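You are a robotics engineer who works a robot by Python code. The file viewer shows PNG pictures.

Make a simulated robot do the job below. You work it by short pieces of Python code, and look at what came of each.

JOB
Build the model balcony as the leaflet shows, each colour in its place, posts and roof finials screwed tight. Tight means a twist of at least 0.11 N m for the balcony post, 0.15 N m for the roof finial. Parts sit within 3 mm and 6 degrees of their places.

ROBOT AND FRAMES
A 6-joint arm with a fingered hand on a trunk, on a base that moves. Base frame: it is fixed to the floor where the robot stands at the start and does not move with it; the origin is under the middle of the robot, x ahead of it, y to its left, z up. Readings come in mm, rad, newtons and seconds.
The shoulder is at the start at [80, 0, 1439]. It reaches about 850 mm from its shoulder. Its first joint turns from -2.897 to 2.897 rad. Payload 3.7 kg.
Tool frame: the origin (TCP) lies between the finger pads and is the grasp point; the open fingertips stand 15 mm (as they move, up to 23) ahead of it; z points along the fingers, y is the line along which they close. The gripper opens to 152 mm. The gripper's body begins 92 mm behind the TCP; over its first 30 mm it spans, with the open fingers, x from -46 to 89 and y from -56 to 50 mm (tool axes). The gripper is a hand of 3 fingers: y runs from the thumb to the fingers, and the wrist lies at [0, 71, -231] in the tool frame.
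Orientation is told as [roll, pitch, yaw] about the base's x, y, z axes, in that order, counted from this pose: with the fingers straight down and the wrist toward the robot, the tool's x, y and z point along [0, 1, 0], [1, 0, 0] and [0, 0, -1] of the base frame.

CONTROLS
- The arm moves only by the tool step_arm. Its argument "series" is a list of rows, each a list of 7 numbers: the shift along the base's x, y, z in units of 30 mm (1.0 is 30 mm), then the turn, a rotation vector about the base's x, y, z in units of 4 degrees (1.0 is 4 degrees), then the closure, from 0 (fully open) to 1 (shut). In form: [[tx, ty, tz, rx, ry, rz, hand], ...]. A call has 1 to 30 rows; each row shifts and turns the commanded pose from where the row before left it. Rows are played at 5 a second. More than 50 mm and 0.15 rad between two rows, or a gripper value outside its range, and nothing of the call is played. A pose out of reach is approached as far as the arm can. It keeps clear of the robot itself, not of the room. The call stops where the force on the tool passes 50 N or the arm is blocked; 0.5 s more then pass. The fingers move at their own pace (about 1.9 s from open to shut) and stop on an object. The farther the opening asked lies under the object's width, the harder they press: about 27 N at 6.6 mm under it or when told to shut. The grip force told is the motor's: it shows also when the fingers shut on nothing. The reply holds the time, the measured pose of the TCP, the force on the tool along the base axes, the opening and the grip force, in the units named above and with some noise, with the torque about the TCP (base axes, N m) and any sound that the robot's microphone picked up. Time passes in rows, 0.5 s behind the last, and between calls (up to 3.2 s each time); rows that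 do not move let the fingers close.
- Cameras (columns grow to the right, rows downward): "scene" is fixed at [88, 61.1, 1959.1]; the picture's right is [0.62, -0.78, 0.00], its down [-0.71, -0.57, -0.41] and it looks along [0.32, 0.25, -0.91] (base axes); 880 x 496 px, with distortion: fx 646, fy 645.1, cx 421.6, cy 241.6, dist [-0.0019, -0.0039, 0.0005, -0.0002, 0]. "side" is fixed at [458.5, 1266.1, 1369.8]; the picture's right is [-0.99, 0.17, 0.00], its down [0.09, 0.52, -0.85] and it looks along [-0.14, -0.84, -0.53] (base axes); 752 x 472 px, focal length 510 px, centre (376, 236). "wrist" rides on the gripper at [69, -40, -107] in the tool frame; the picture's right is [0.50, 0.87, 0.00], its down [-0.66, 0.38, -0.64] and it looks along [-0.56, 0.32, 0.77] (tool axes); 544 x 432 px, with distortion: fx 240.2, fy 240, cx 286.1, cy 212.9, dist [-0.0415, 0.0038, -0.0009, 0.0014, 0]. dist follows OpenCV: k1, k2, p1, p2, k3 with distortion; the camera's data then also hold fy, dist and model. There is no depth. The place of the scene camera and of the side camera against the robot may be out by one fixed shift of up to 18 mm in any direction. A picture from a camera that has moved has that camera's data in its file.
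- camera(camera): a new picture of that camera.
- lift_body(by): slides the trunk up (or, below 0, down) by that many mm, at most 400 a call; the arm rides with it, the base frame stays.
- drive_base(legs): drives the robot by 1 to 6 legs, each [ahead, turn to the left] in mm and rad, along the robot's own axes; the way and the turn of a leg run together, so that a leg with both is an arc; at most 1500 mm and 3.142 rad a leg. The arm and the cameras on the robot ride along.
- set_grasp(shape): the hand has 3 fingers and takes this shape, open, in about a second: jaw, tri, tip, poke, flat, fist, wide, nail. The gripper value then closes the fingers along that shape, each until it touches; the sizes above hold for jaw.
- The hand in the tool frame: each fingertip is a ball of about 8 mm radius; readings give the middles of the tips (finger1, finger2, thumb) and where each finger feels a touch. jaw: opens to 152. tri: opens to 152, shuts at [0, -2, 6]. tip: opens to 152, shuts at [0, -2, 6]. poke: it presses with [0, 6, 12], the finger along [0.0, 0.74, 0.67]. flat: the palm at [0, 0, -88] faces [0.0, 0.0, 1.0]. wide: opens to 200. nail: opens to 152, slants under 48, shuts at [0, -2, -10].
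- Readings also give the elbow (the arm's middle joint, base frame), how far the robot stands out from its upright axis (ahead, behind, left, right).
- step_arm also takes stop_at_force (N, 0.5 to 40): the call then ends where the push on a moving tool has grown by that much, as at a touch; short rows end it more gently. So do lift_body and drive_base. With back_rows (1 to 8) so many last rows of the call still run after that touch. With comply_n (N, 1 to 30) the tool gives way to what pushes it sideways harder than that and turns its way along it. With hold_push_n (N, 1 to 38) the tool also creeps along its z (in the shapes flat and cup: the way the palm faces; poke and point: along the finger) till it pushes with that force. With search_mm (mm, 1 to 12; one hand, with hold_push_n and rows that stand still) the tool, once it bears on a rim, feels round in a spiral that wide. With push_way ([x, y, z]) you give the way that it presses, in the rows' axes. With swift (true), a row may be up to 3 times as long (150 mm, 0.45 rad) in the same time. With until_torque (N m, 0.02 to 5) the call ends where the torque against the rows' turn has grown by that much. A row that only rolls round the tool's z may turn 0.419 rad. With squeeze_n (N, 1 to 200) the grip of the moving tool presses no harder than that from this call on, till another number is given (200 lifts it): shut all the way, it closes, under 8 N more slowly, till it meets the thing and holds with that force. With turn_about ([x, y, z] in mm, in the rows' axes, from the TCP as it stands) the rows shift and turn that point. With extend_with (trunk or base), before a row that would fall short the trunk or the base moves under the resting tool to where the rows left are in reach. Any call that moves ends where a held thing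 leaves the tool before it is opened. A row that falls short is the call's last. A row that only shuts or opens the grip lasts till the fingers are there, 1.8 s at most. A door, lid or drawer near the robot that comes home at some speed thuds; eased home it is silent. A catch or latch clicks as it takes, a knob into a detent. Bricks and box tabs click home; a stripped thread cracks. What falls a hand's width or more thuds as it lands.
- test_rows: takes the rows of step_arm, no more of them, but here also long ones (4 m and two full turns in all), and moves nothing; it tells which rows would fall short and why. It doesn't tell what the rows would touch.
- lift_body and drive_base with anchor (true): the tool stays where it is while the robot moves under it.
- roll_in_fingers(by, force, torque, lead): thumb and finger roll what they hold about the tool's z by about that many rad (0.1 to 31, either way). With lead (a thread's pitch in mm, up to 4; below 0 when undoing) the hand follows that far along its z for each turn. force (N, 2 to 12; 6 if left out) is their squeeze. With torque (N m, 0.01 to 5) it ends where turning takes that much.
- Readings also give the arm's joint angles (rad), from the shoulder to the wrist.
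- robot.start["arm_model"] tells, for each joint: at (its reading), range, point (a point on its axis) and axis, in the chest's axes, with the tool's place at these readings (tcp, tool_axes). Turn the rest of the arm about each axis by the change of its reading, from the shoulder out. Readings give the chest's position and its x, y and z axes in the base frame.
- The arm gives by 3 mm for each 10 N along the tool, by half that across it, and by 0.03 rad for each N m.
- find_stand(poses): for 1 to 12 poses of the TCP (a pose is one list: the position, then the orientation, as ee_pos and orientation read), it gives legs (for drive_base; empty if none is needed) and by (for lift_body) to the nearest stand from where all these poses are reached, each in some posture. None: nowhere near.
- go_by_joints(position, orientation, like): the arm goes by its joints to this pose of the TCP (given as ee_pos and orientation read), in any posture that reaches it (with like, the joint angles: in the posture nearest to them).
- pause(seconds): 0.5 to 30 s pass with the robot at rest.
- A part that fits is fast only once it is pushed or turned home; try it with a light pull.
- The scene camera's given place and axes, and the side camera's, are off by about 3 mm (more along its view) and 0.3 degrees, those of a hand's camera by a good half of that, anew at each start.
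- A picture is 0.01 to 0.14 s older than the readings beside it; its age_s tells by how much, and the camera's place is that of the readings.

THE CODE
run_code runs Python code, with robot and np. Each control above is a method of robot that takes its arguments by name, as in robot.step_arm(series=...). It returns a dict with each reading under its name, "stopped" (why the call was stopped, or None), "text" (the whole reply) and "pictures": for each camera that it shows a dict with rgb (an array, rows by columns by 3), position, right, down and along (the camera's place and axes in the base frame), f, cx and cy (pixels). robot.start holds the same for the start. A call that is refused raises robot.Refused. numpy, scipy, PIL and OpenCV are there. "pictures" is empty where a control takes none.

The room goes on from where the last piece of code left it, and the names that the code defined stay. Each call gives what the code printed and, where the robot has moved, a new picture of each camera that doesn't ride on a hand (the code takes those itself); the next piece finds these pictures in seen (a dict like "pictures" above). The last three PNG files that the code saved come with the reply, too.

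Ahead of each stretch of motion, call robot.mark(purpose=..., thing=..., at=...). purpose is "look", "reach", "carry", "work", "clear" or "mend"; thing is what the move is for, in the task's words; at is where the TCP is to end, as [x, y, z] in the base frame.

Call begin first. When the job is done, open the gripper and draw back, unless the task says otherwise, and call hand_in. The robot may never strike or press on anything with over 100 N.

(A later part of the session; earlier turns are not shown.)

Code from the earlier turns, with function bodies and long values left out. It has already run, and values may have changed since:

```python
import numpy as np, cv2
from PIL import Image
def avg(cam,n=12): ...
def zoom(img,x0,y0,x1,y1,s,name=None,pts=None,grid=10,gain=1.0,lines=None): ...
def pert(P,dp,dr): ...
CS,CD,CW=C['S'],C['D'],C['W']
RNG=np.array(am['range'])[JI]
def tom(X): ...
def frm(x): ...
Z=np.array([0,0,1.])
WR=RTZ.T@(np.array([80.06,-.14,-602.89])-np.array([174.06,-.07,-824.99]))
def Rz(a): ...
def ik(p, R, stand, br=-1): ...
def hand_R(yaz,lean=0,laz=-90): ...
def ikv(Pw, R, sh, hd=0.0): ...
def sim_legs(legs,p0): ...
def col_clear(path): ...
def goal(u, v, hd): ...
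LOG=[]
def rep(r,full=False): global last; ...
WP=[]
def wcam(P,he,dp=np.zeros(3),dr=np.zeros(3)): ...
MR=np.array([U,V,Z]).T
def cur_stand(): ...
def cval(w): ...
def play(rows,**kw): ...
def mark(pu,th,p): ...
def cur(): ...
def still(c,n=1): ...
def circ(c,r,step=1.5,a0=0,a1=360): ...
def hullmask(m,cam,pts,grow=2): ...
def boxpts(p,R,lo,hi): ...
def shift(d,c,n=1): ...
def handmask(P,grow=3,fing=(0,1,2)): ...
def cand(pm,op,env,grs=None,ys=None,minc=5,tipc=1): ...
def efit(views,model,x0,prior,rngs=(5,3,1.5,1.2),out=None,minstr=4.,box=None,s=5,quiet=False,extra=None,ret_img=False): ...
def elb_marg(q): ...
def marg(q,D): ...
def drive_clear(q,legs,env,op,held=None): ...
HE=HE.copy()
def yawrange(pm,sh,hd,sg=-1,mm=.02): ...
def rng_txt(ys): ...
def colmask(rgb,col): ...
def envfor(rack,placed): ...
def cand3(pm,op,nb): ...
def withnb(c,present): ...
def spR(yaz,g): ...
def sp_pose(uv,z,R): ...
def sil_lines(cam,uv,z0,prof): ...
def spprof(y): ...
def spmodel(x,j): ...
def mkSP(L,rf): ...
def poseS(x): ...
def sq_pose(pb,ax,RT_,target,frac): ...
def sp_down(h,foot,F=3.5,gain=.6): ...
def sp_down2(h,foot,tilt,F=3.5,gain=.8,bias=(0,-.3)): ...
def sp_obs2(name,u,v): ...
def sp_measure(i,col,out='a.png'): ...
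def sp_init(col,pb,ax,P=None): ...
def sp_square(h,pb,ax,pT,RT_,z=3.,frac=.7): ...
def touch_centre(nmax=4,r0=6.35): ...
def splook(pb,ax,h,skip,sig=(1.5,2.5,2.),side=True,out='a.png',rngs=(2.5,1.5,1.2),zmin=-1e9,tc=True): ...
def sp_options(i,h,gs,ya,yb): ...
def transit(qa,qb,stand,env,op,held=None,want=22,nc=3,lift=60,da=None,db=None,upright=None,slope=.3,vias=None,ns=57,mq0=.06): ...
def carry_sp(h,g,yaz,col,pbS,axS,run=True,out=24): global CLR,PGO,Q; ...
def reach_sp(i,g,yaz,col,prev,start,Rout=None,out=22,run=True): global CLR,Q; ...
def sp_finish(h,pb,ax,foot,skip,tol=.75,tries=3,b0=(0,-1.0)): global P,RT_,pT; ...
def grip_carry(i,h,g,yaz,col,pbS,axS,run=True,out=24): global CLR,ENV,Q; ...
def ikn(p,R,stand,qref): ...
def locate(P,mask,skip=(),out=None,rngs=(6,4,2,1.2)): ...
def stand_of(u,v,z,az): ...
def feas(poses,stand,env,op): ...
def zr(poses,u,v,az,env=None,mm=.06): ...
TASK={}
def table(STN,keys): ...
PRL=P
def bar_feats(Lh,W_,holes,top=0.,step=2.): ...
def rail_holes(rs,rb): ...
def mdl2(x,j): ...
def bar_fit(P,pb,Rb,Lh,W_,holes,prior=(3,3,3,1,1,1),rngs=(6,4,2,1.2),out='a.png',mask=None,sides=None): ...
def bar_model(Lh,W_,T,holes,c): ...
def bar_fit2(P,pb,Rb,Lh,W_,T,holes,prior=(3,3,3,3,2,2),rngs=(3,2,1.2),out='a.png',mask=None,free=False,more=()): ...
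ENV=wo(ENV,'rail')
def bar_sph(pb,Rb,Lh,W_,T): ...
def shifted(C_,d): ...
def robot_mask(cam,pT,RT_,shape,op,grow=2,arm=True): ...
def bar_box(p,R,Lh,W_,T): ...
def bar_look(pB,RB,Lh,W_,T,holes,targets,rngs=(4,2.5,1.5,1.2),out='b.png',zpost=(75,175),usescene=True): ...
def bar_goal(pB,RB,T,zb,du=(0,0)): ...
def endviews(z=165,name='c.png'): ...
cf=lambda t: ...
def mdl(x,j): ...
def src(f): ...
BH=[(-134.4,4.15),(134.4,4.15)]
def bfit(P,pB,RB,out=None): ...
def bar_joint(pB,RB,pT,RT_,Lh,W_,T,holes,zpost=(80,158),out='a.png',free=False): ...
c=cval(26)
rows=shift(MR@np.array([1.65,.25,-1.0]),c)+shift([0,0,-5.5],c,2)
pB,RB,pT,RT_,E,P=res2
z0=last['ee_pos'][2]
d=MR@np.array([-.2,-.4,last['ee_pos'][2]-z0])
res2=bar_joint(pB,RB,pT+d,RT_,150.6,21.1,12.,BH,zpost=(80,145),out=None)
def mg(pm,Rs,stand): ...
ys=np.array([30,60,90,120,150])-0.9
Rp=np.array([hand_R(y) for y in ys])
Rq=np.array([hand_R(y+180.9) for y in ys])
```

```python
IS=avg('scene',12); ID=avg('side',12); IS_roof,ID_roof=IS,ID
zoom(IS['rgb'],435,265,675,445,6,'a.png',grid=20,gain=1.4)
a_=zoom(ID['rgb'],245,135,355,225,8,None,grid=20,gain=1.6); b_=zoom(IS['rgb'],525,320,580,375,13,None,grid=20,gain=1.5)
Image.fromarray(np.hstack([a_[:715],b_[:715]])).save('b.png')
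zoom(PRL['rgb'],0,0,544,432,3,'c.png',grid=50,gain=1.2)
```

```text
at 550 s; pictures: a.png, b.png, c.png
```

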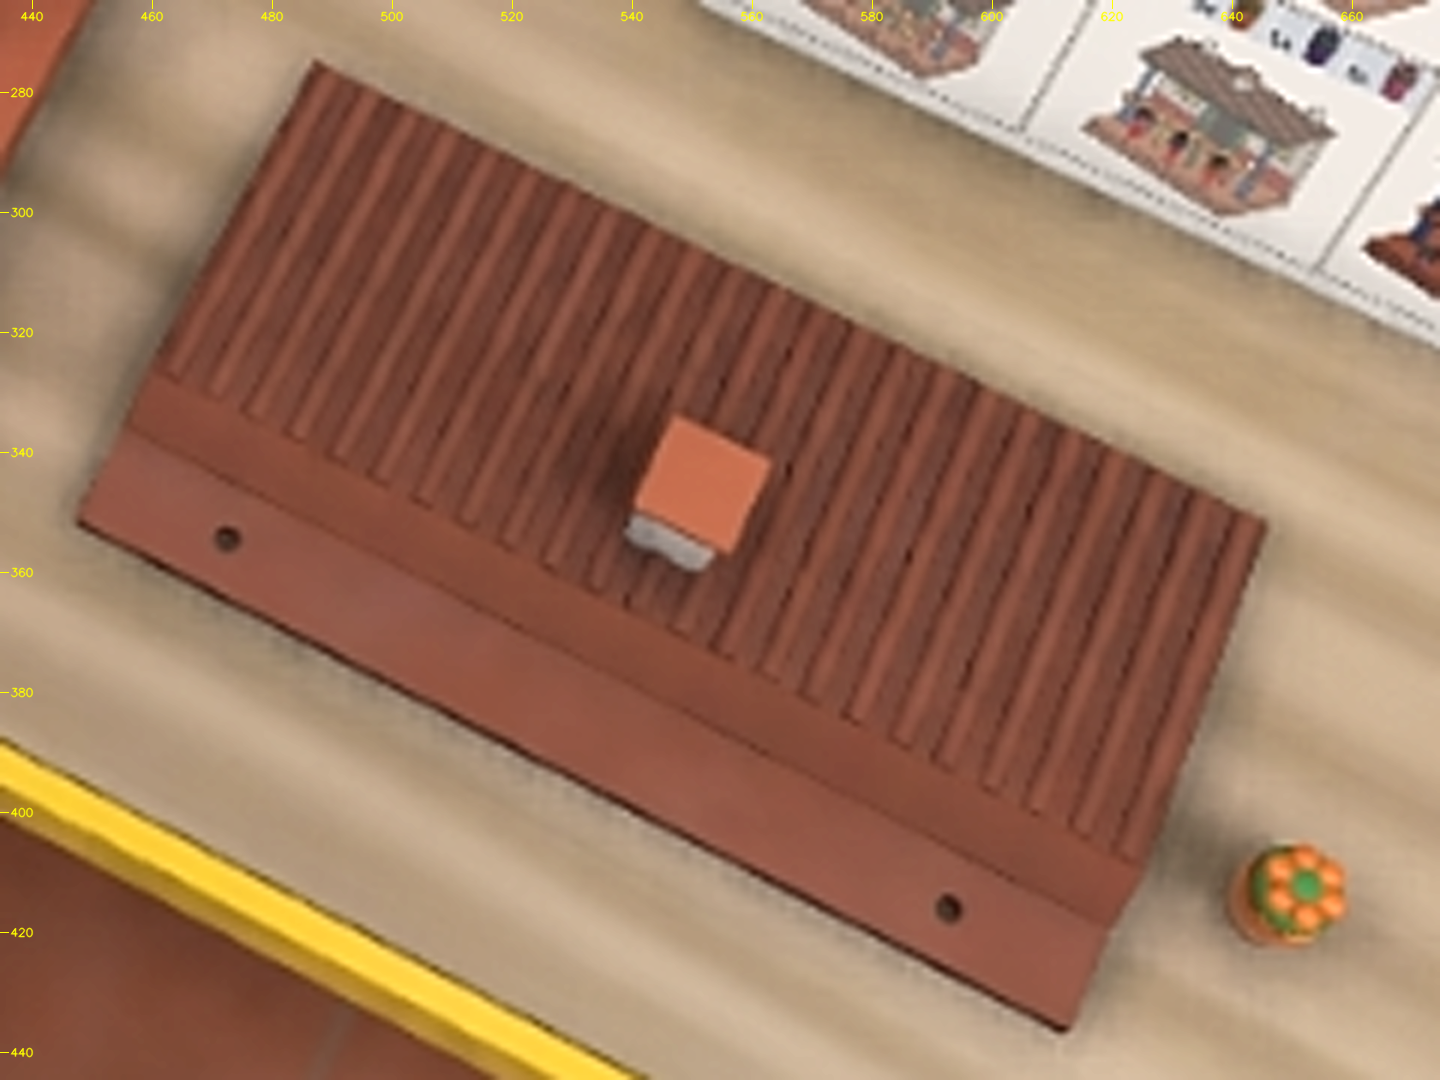

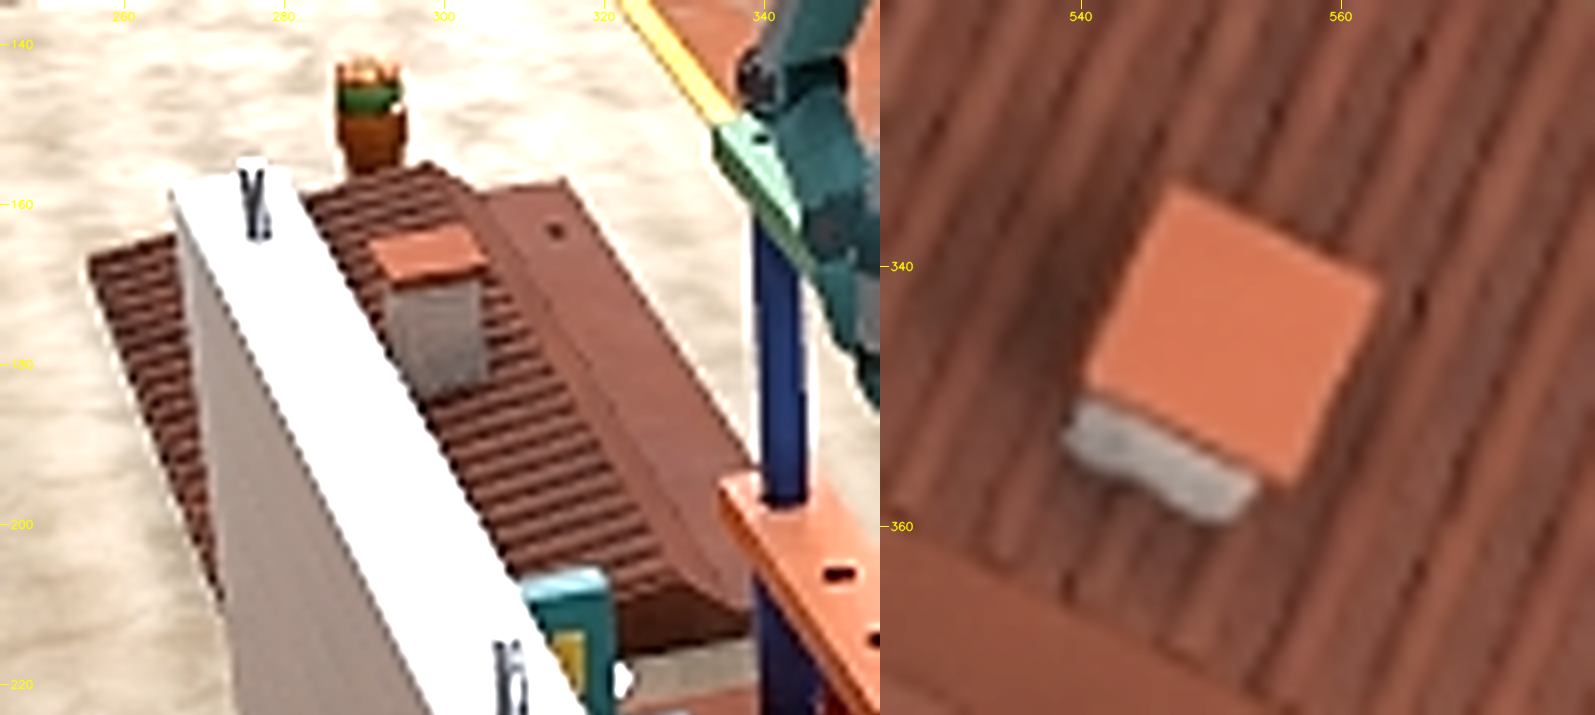

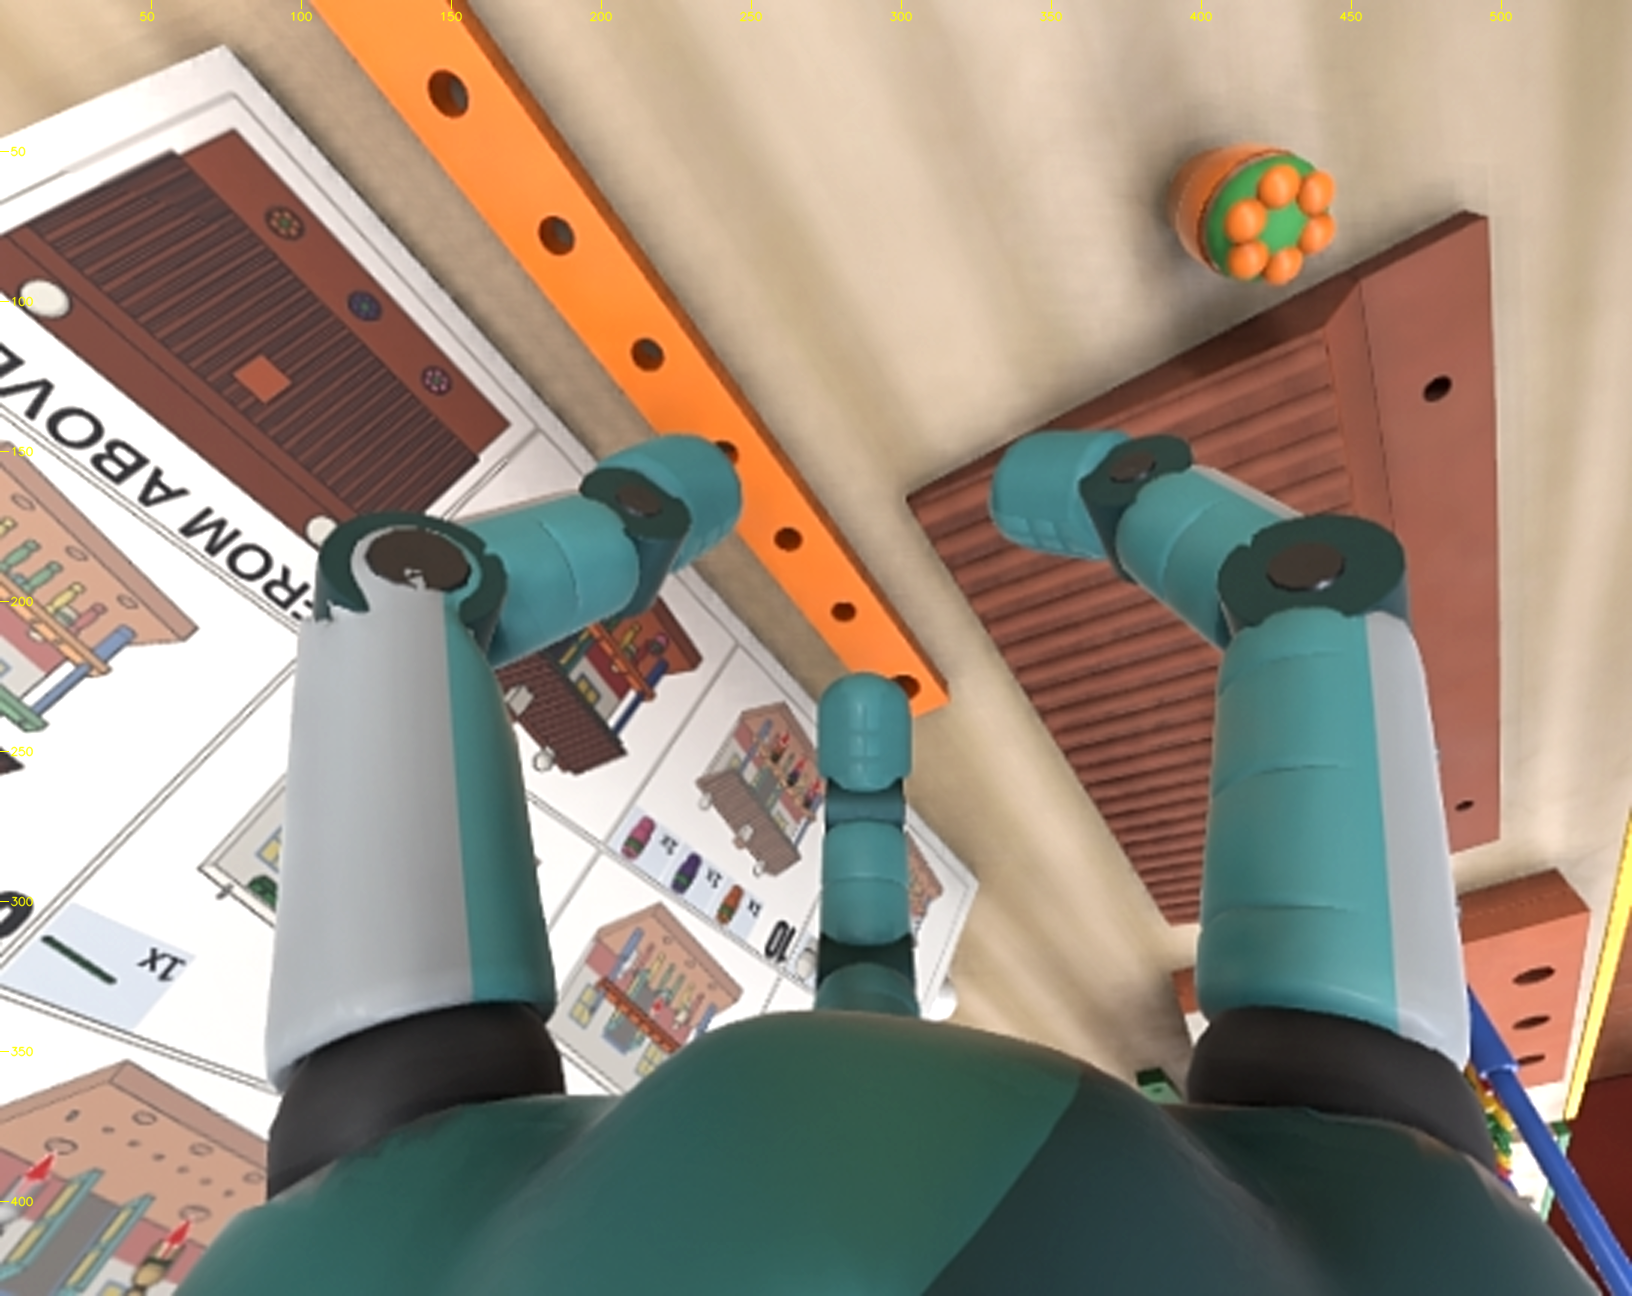

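```python
RK=['Lh','b','t','s','r','h','e','t2','c','a','zc','a2','tc','rh','cx']
RP=dict(Lh=163.5,b=14.,t=8.5,s=20.,r=38.,h=28.,e=158.,t2=6.,c=67.,a=13.,zc=62.,a2=12.,tc=3.,rh=4.,cx=0.)
def roof_top(X,g):
    z=np.interp(X[:,1],[-g['e'],-g['r'],-g['s'],g['b']],[g['t2'],g['h'],g['t'],g['t']]); ins=(abs(X[:,0])<g['Lh'])&(X[:,1]>-g['e'])&(X[:,1]<g['b'])
    z=np.where(ins,z,-99); ch=(abs(X[:,0]-g['cx'])<g['a2'])&(abs(X[:,1]+g['c'])<g['a2']); return np.where(ch,g['zc'],z)
def roof_edges(g,parts='ohcb'):
    S=[]; L=g['Lh']
    def seg(a,b,n,tag): a,b=np.array(a,float),np.array(b,float); t=((np.arange(n)+.5)/n*.9+.05)[:,None]; d=(b-a)/np.linalg.norm(b-a); S.append((a+(b-a)*t,np.tile(d,(n,1)),tag))
    if 'o' in parts:
        for z in (0,g['t']): seg((-L,g['b'],z),(L,g['b'],z),50,'o')
        for z in (0,g['t2']): seg((-L,-g['e'],z),(L,-g['e'],z),50,'e')
        for x in (-L,L):
            seg((x,g['b'],0),(x,-g['e'],0),30,'o'); seg((x,g['b'],g['t']),(x,-g['s'],g['t']),8,'o'); seg((x,-g['s'],g['t']),(x,-g['r'],g['h']),7,'o'); seg((x,-g['r'],g['h']),(x,-g['e'],g['t2']),22,'o')
    if 'h' in parts:
        for x in (-119.2,119.2):
            th=np.linspace(0,2*np.pi,16,endpoint=False); S.append((np.c_[x+g['rh']*np.cos(th),g['rh']*np.sin(th),0*th+g['t']],np.c_[-np.sin(th),np.cos(th),0*th],'h'))
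    k=[(-1,-1),(1,-1),(1,1),(-1,1)]; cc=np.array([g['cx'],-g['c'],0])
    for i in range(4):
        p,q=k[i],k[(i+1)%4]
        if 'c' in parts: seg(cc+(p[0]*g['a'],p[1]*g['a'],g['zc']),cc+(q[0]*g['a'],q[1]*g['a'],g['zc']),10,'c')
        if 'b' in parts: seg(cc+(p[0]*g['a2'],p[1]*g['a2'],g['h']),cc+(p[0]*g['a2'],p[1]*g['a2'],g['zc']-8),8,'b')
    return np.vstack([s[0] for s in S]),np.vstack([s[1] for s in S]),np.concatenate([[s[2]]*len(s[0]) for s in S])
def roof_vis(X,g,c):
    d=c-X; d/=np.linalg.norm(d,axis=1,keepdims=True); v=np.ones(len(X),bool)
    for s_ in np.r_[np.arange(1,30,1.5),np.arange(30,200,4)]:
        Y=X+d*s_; v&=~((Y[:,2]<roof_top(Y,g)-.15)&(Y[:,2]>0))
    return v
def roof_hull(g): 
    return np.array([[x,y,z] for x in(-g['Lh'],g['Lh']) for y,z in((g['b'],0),(g['b'],g['t']),(-g['r'],g['h']),(-g['e'],g['t2']),(-g['e'],0))])
mD=np.zeros(ID_roof['rgb'].shape[:2],np.uint8)
hullmask(mD,CD,frm(boxpts(np.array([0,132.7,85.]),np.eye(3),-np.array([160,14,110.]),np.array([160,14,105.]))),2)
for k in('Rail','Beam','D0','D1'):
    ob=ENV[k]; hullmask(mD,CD,frm(boxpts(np.array(ob[1],float),Rz(ob[3]),-np.array(ob[2]),np.array(ob[2]))),2)
hullmask(mD,CD,frm(np.vstack([circ((134.4,0,z),9,3)[0] for z in (0,170)])),2)
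cP=wcam(PRL,HE); hP=handmask(PRL,3)
viewsR=[(IS_roof['f32'],None),(ID_roof['f32'],mD),(PRL['f32'],hP)]
def rpose(x): return frm([394.6+x[0],-31.8+x[1],-26.3+x[2]]),MR@Rz(np.radians(179.1+x[3]))
def mdlR(x,j):
    g={k:RP[k]+x[10+i] for i,k in enumerate(RK)}; p,R=rpose(x); X,T_,tag=roof_edges(g); cam=(CS,CD,pert(cP,x[4:7],x[7:10]/1000))[j]
    return p+X@R.T,T_@R.T,cam,lambda:roof_vis(X,g,R.T@(cam['position']-p))
pri=[3,3,1,1]+[2.5]*3+[3]*3+[3,3,2,4,5,5,4,2,3,1,4,1,.1,1,1]
xr=efit(viewsR,mdlR,np.zeros(25),pri,(6,4,3,2,1.2),'a.png',3.)
print({k:round(RP[k]+xr[10+i],1) for i,k in enumerate(RK)})
im=Image.open('a.png'); print(im.size); im.resize((1780,int(im.size[1]*1780/im.size[0]))).save('a.png')
```

```text
efit n 647 med 0.13 inl 0.88 x [ 0.45  0.14 -1.49  0.15 -1.75  0.21  0.51  2.23  0.16 -0.9   1.19  2.05  0.4  -3.7  -4.15 -3.71  0.23 -2.05  0.87  2.83  1.2   1.02  0.   -0.16  0.11] sd [0.07 0.11 0.18 0.03 0.49 0.3  0.37 1.5  1.76 0.76 0.06 0.11 0.2  0.39 0.39 0.24 0.14 0.29 0.18 0.09 0.28 0.12 0.1  0.06 0.11]
{'Lh': np.float64(164.7), 'b': np.float64(16.1), 't': np.float64(8.9), 's': np.float64(16.3), 'r': np.float64(33.8), 'h': np.float64(24.3), 'e': np.float64(158.2), 't2': np.float64(3.9), 'c': np.float64(67.9), 'a': np.float64(15.8), 'zc': np.float64(63.2), 'a2': np.float64(13.0), 'tc': np.float64(3.0), 'rh': np.float64(3.8), 'cx': np.float64(0.1)}
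(2234, 801)
at 550 s; pictures: a.png
```

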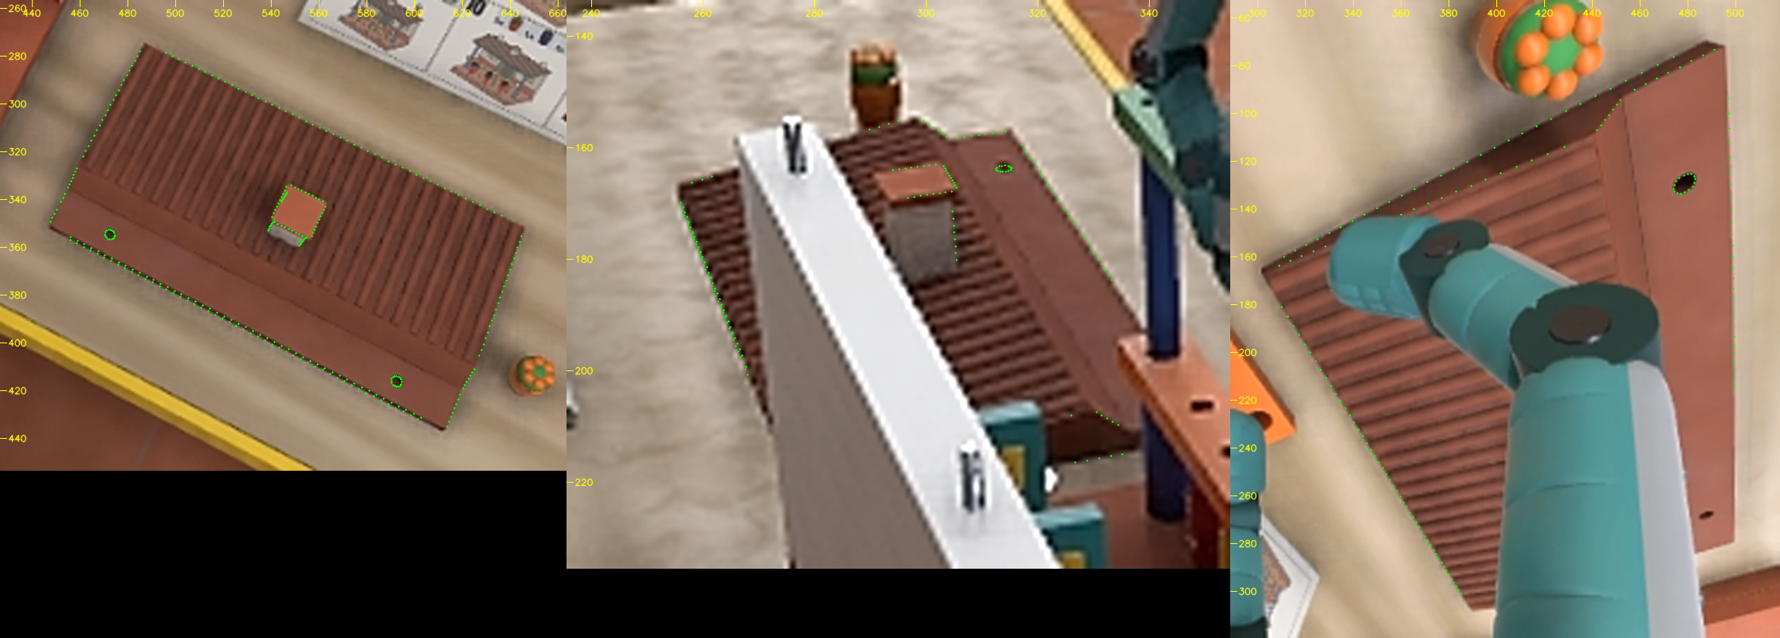

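```python
GR_={k:RP[k]+xr[10+i] for i,k in enumerate(RK)}; pRoof,RRoof=rpose(xr)
print('chimney',tom(pRoof+RRoof@np.array([0,-GR_['c'],GR_['zc']])),'origin',tom(pRoof))
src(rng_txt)
for (u,v) in ((210,-70),(210,-100),(240,-70),(240,-100),(210,-130),(180,-130),(225,-100)):
    for zt in (688,650,610):
        s=stand_of(u,v,zt,110)
        print((u,v,zt),[rng_txt(yawrange(pm,*s,mm=.05)) for pm in ([213.9,358.8,-7],[255.2,275.2,-7],[119.2,132.3,200],[-119.2,132.3,200],[598.5,11,5])])
```

```text
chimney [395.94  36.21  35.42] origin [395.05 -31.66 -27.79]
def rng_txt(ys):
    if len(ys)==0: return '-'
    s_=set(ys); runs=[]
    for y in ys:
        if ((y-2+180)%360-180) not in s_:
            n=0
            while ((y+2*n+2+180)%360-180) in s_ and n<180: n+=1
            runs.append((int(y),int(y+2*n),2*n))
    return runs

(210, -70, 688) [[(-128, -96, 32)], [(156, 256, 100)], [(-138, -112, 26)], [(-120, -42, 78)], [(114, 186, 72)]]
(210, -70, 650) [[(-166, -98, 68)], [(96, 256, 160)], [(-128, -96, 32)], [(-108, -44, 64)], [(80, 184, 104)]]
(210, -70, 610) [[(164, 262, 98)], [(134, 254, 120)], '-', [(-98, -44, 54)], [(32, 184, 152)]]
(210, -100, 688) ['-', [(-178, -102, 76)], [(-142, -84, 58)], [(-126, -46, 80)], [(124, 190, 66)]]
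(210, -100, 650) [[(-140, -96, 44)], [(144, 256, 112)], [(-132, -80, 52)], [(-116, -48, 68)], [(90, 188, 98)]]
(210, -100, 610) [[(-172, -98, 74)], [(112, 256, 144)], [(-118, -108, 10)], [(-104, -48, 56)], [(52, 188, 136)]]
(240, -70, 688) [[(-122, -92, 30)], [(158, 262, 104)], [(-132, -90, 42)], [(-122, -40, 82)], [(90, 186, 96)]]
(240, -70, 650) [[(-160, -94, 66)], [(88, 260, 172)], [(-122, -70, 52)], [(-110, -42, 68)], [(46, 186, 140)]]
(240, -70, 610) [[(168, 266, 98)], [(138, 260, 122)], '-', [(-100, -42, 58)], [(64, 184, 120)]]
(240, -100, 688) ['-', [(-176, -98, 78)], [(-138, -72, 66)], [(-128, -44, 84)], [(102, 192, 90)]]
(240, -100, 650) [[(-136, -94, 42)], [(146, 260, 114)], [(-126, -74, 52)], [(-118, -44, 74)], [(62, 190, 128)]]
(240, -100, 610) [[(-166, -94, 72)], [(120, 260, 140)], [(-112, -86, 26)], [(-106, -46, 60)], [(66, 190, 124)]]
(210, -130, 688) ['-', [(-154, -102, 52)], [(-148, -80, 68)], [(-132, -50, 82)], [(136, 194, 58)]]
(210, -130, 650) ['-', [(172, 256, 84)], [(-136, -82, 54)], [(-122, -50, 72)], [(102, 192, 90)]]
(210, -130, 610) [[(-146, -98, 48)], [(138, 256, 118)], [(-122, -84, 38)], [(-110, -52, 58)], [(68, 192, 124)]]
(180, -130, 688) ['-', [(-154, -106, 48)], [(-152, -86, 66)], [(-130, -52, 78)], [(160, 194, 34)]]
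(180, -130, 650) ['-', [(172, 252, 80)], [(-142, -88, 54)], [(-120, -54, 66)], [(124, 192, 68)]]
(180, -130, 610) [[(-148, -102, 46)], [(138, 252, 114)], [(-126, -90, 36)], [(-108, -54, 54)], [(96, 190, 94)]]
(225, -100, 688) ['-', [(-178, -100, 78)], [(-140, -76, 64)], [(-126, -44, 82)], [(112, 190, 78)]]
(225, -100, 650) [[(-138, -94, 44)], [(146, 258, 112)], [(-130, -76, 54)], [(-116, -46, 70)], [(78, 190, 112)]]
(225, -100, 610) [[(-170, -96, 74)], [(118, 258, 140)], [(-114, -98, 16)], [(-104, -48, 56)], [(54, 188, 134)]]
at 550 s; pictures: none, as the robot has not moved
```

```python
from scipy.optimize import minimize
st=cur_stand(); bp=np.array(last['chest position'][:2]+[st[1]]); p0,R0=cur()
for hd in (5,15,25):
    G=goal(238,-88,hd); best=None
    def cst(x):
        path=sim_legs([(x[0],x[1]),(x[2],x[3])],bp); e=path[-1]-G
        return abs(x[0])+abs(x[2])+np.hypot(e[0],e[1])**2*.5+(e[2]*300)**2*.5+20*max(0,15.5-col_clear(path[1:]))**2+60*(abs(x[1])+abs(x[3]))+40*(x[1]**2+x[3]**2)
    for x0 in ([-280,-.4,200,-.8],[-320,-1.,250,-.2],[-250,0,150,-1.2]):
        s_=minimize(cst,x0,method='Nelder-Mead',options=dict(maxiter=1500,xatol=.01,fatol=.01))
        if best is None or s_.fun<best.fun: best=s_
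    x=best.x; legs=[(x[0],x[1]),(x[2],x[3])]; path=sim_legs(legs,bp)
    q=ik(p0+Z*55,R0,st)[0]
    print(hd,np.round(x,2),round(best.fun),'end err',path[-1]-G,'clear',drive_clear(q,legs,ENV,54),'col end',col_clear(path[-1:]))
    if hd==15: legsR=legs; print(tom(np.c_[path[::5,:2],np.zeros(len(path[::5]))])[:,:2].round())
```

```text
5 [-392.9     0.12  188.06   -1.51] 776 end err [-3.05  0.5  -0.  ] clear (np.float64(44.9), np.float64(15.5)) col end 91.80600509554617
15 [-435.85    0.13  210.66   -1.34] 813 end err [-3.45  0.43 -0.  ] clear (np.float64(44.9), np.float64(15.5)) col end 64.70225163050333
[[ -21. -271.]
 [  88. -279.]
 [ 196. -285.]
 [ 305. -287.]
 [ 414. -285.]
 [ 362. -278.]
 [ 316. -254.]
 [ 279. -216.]
 [ 258. -169.]]
25 [-490.52    0.13  246.55   -1.17] 879 end err [-3.97  0.34 -0.  ] clear (np.float64(44.9), np.float64(15.5)) col end 34.89824369527885
at 550 s; pictures: none, as the robot has not moved
```

```python
for hd in (5,15):
    G=goal(238,-88,hd); best=None
    def cst(x):
        path=sim_legs(x.reshape(3,2),bp); e=path[-1]-G
        return np.abs(x[::2]).sum()+np.hypot(e[0],e[1])**2*.5+(e[2]*300)**2*.5+20*max(0,15.5-col_clear(path[1:]))**2+60*np.abs(x[1::2]).sum()+60*(x[1::2]**2).sum()
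    for x0 in ([-200,0,-75,-.6,130,-.7],[-250,0,-30,-.9,110,-.4]):
        s_=minimize(cst,x0,method='Nelder-Mead',options=dict(maxiter=3000,xatol=.01,fatol=.01,adaptive=True))
        if best is None or s_.fun<best.fun: best=s_
    x=best.x; legs=x.reshape(3,2); path=sim_legs(legs,bp)
    print(hd,np.round(x,2),round(best.fun),'end err',path[-1]-G,'clear',drive_clear(q,legs,ENV,54),'col end',col_clear(path[-1:]))
    if hd==15: legsR=legs; print(tom(np.c_[path[::10,:2],np.zeros(len(path[::10]))])[:,:2].round(),[round(col_clear(path[i:i+1])) for i in range(0,61,5)])
for l in LOG:
    if 'drove' in l['text'] or 'leg' in l['text'] or 'crawl' in l['text']: print(l['time_s'],[x for x in l['text'].split('\n') if 'leg' in x or 'crawl' in x or 'drove' in x])
prev=None
for l in LOG:
    b_=l.get('robot x, y, heading')
    if b_!=prev: print(l['time_s'],b_); prev=b_
```

```text
5 [-297.22   -0.      0.     -1.1   134.66   -0.29] 594 end err [-1.5   0.84  0.  ] clear (np.float64(44.9), np.float64(22.1)) col end 90.14640773832558
15 [-326.55    0.     -0.     -1.08  143.16   -0.14] 615 end err [-1.65  0.83 -0.  ] clear (np.float64(44.9), np.float64(22.1)) col end 62.705340494865155
[[ -21. -271.]
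 [ 141. -286.]
 [ 304. -302.]
 [ 304. -302.]
 [ 304. -302.]
 [ 279. -235.]
 [ 258. -167.]] [22, 29, 35, 42, 49, 72, 102, 138, 177, 149, 121, 92, 63]
0.9 [-1.7, 1.1, -0.001]
10.2 [152.1, 300.3, -0.298]
13.6 [152.0, 300.4, -0.298]
67.8 [113.2, 323.1, 1.126]
303.7 [113.3, 323.1, 1.126]
309.1 [113.2, 323.1, 1.126]
314.2 [113.3, 323.1, 1.126]
324.5 [113.2, 323.1, 1.126]
470.3 [113.3, 323.1, 1.126]
471.2 [113.2, 323.1, 1.126]
471.9 [113.3, 323.1, 1.126]
475.6 [113.2, 323.1, 1.126]
481.3 [113.3, 323.1, 1.126]
498.4 [124.2, -132.9, 1.646]
500.3 [124.2, -132.9, 1.648]
509.9 [71.1, 410.2, 1.673]
511.5 [71.1, 410.1, 1.673]
at 550 s; pictures: none, as the robot has not moved
```

```python
print(len(WP),[(i,p.get('tag'),tom(p['position']).round().tolist(),(MR.T@p['along']).round(2).tolist()) for i,p in enumerate(WP) if p['along'][2]>-.66][:30])
S0=robot.start['pictures']; print(S0.keys())
a_=zoom(S0['wrist']['rgb'],0,0,544,432,2,None,grid=0,gain=1.4) if 'wrist' in S0 else None
if a_ is not None: Image.fromarray(a_).save('a.png')
zoom(ID_roof['rgb'],380,300,660,472,5,'b.png',gain=1.8,grid=0)
zoom(IS_roof['rgb'],60,0,330,280,4,'c.png',gain=1.8,grid=0)
```

```text
137 [(2, 'pregrasp d1', [-58.0, 376.0, 179.0], [0.48, -0.61, -0.63]), (3, 'grasp d1', [-59.0, 378.0, 181.0], [0.48, -0.61, -0.63]), (4, 'lift d1', [-58.0, 379.0, 205.0], [0.48, -0.61, -0.63]), (5, 'hover slot L', [-132.0, 25.0, 203.0], [0.7, 0.41, -0.59]), (6, 'door', [-136.0, 32.0, 195.0], [0.72, 0.41, -0.56]), (7, 'door', [-135.0, 33.0, 178.0], [0.72, 0.41, -0.56]), (8, 'door', [-137.0, 31.0, 177.0], [0.72, 0.41, -0.56]), (9, 'door', [-135.0, 32.0, 181.0], [0.71, 0.41, -0.57]), (10, 'hover d0', [-135.0, 375.0, 215.0], [0.43, -0.61, -0.66]), (12, 'door', [-60.0, 33.0, 211.0], [0.68, 0.36, -0.64]), (13, 'door', [-58.0, 35.0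, 200.0], [0.68, 0.38, -0.62]), (14, '', [-57.0, 34.0, 187.0], [0.68, 0.38, -0.62]), (62, '', [92.0, 343.0, 167.0], [-0.78, 0.17, -0.61]), (63, '', [92.0, 345.0, 135.0], [-0.78, 0.17, -0.61]), (64, '', [92.0, 345.0, 135.0], [-0.78, 0.17, -0.61]), (65, '', [-0.0, -46.0, 164.0], [-0.69, 0.36, -0.62]), (66, '', [-0.0, -46.0, 164.0], [-0.69, 0.36, -0.62]), (67, '', [-0.0, -46.0, 164.0], [-0.69, 0.36, -0.62]), (68, '', [-2.0, -43.0, 163.0], [-0.67, 0.35, -0.66]), (69, '', [-4.0, -41.0, 160.0], [-0.67, 0.34, -0.66]), (70, '', [-6.0, -43.0, 162.0], [-0.67, 0.34, -0.66]), (71, '', [-6.0, -42.0, 146.0], [-0.67, 0.34, -0.66]), (72, '', [171.0, 331.0, 144.0], [-0.7, 0.31, -0.64]), (73, '', [171.0, 331.0, 144.0], [-0.7, 0.3, -0.64]), (74, '', [26.0, -58.0, 171.0], [-0.62, 0.45, -0.64]), (75, '', [26.0, -58.0, 171.0], [-0.62, 0.45, -0.64]), (76, '', [26.0, -58.0, 171.0], [-0.62, 0.45, -0.64])]
dict_keys(['scene', 'wrist', 'side'])
at 550 s; pictures: a.png, b.png, c.png
```

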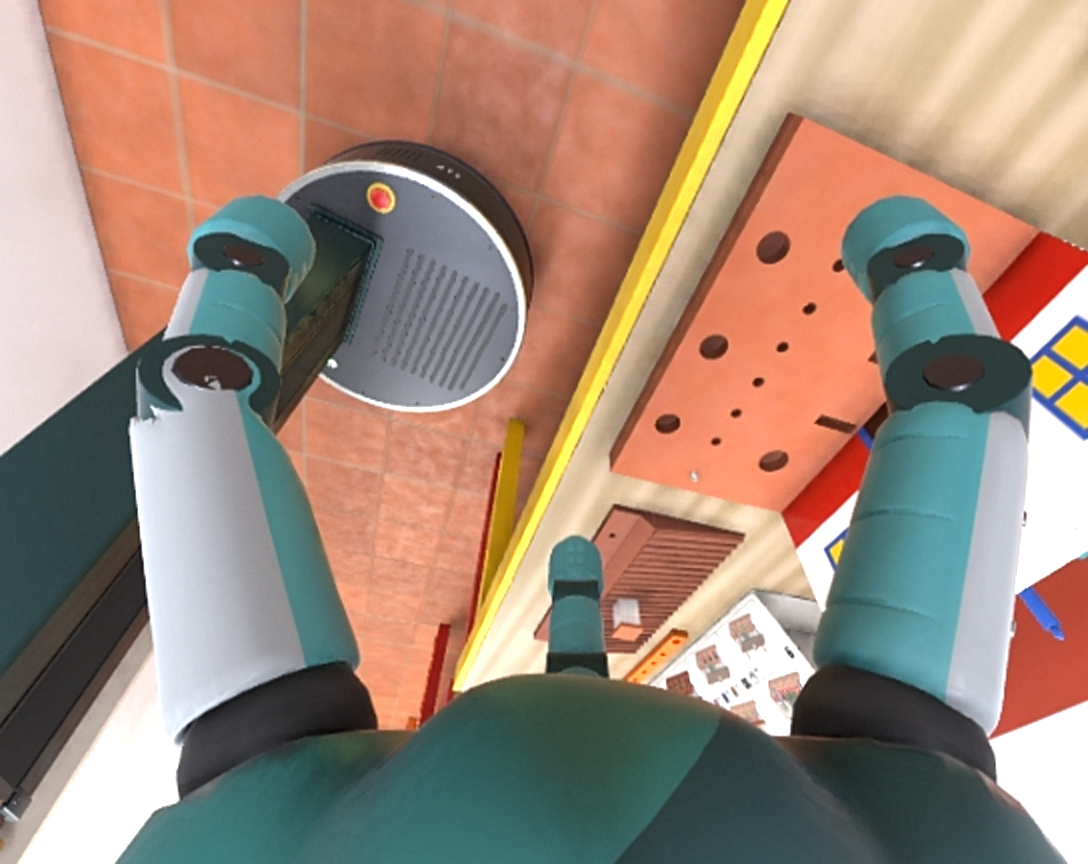

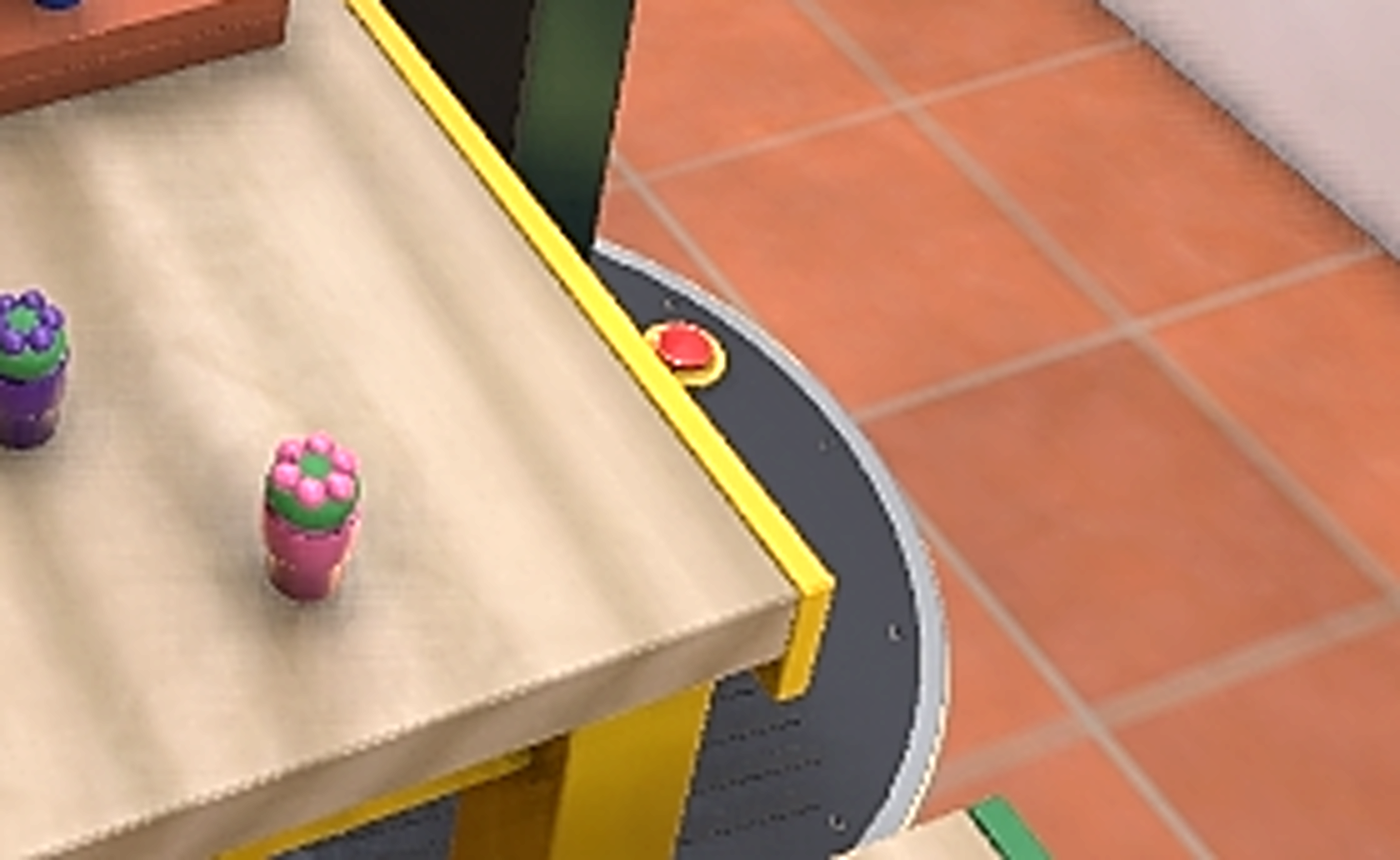

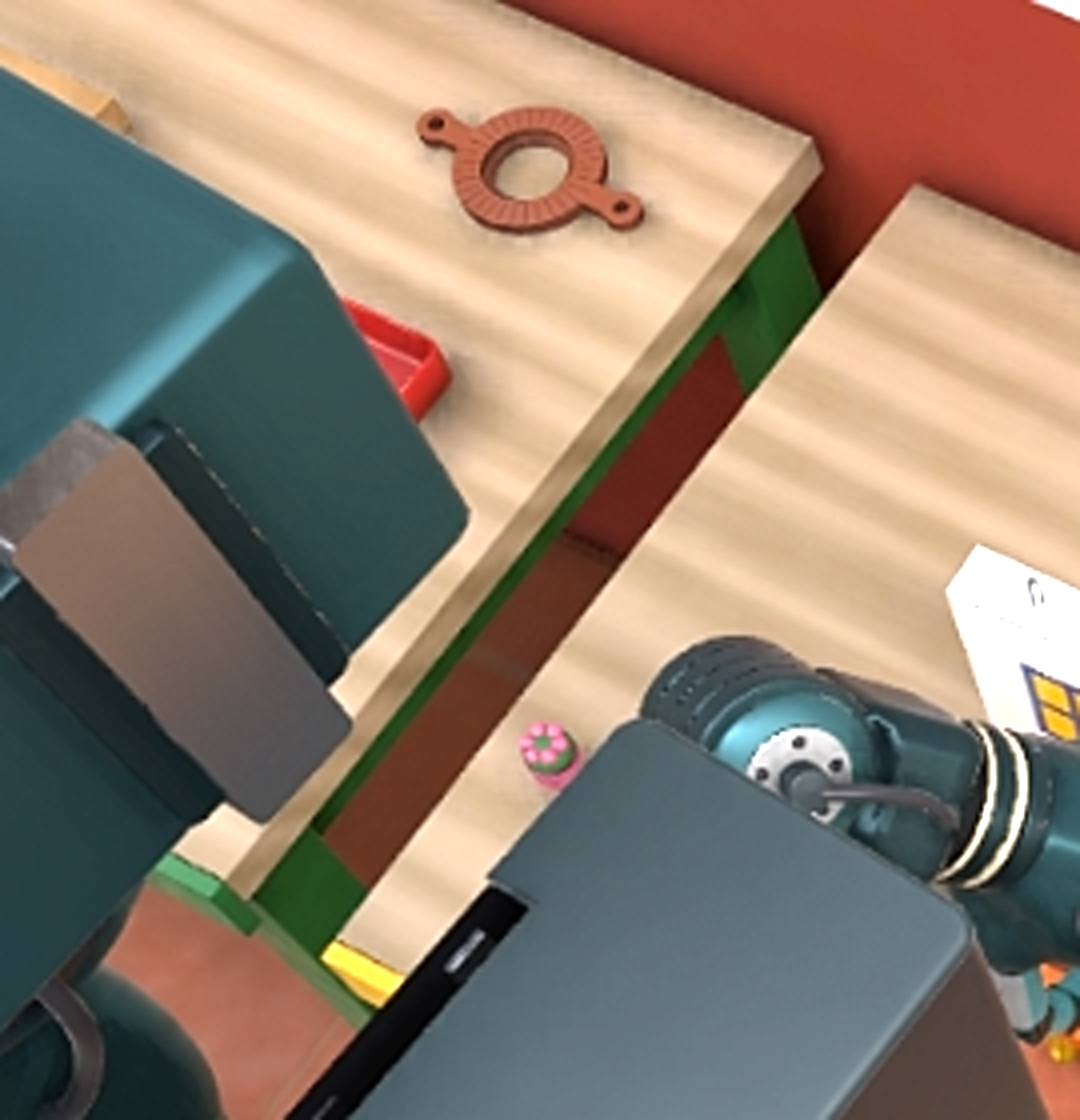

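```python
p0,R0=cur(); up=-R0[:,2]*30+Z*35
mark('clear','beam',p0+up)
c=cval(54)
rows=still(cval(42))+shift(-R0[:,2]*2,c)+shift(-R0[:,2]*10,c)+shift(-R0[:,2]*18+Z*5,c)+shift(Z*20,c)+shift(Z*10,c)
r=play(rows)
p1,R1=cur(); legs=[[-297.,0.],[0.,-1.1],[135.,-.29]]
print(drive_clear(ik(p1,R1,cur_stand())[0],legs,ENV,54))
endviews(164)
```

```text
t 551.8 m [ -5.69   2.34 245.93] F [0.1, -0.4, 0.5] T [0.0, 0.0, 0.03] w 53.0 g 0.1 stop None
    ["joints allow a turn about the tool's z of: [0.698, -0.524]"]
(np.float64(55.2), np.float64(21.8))
at 552 s; pictures: scene, side, c.png
```

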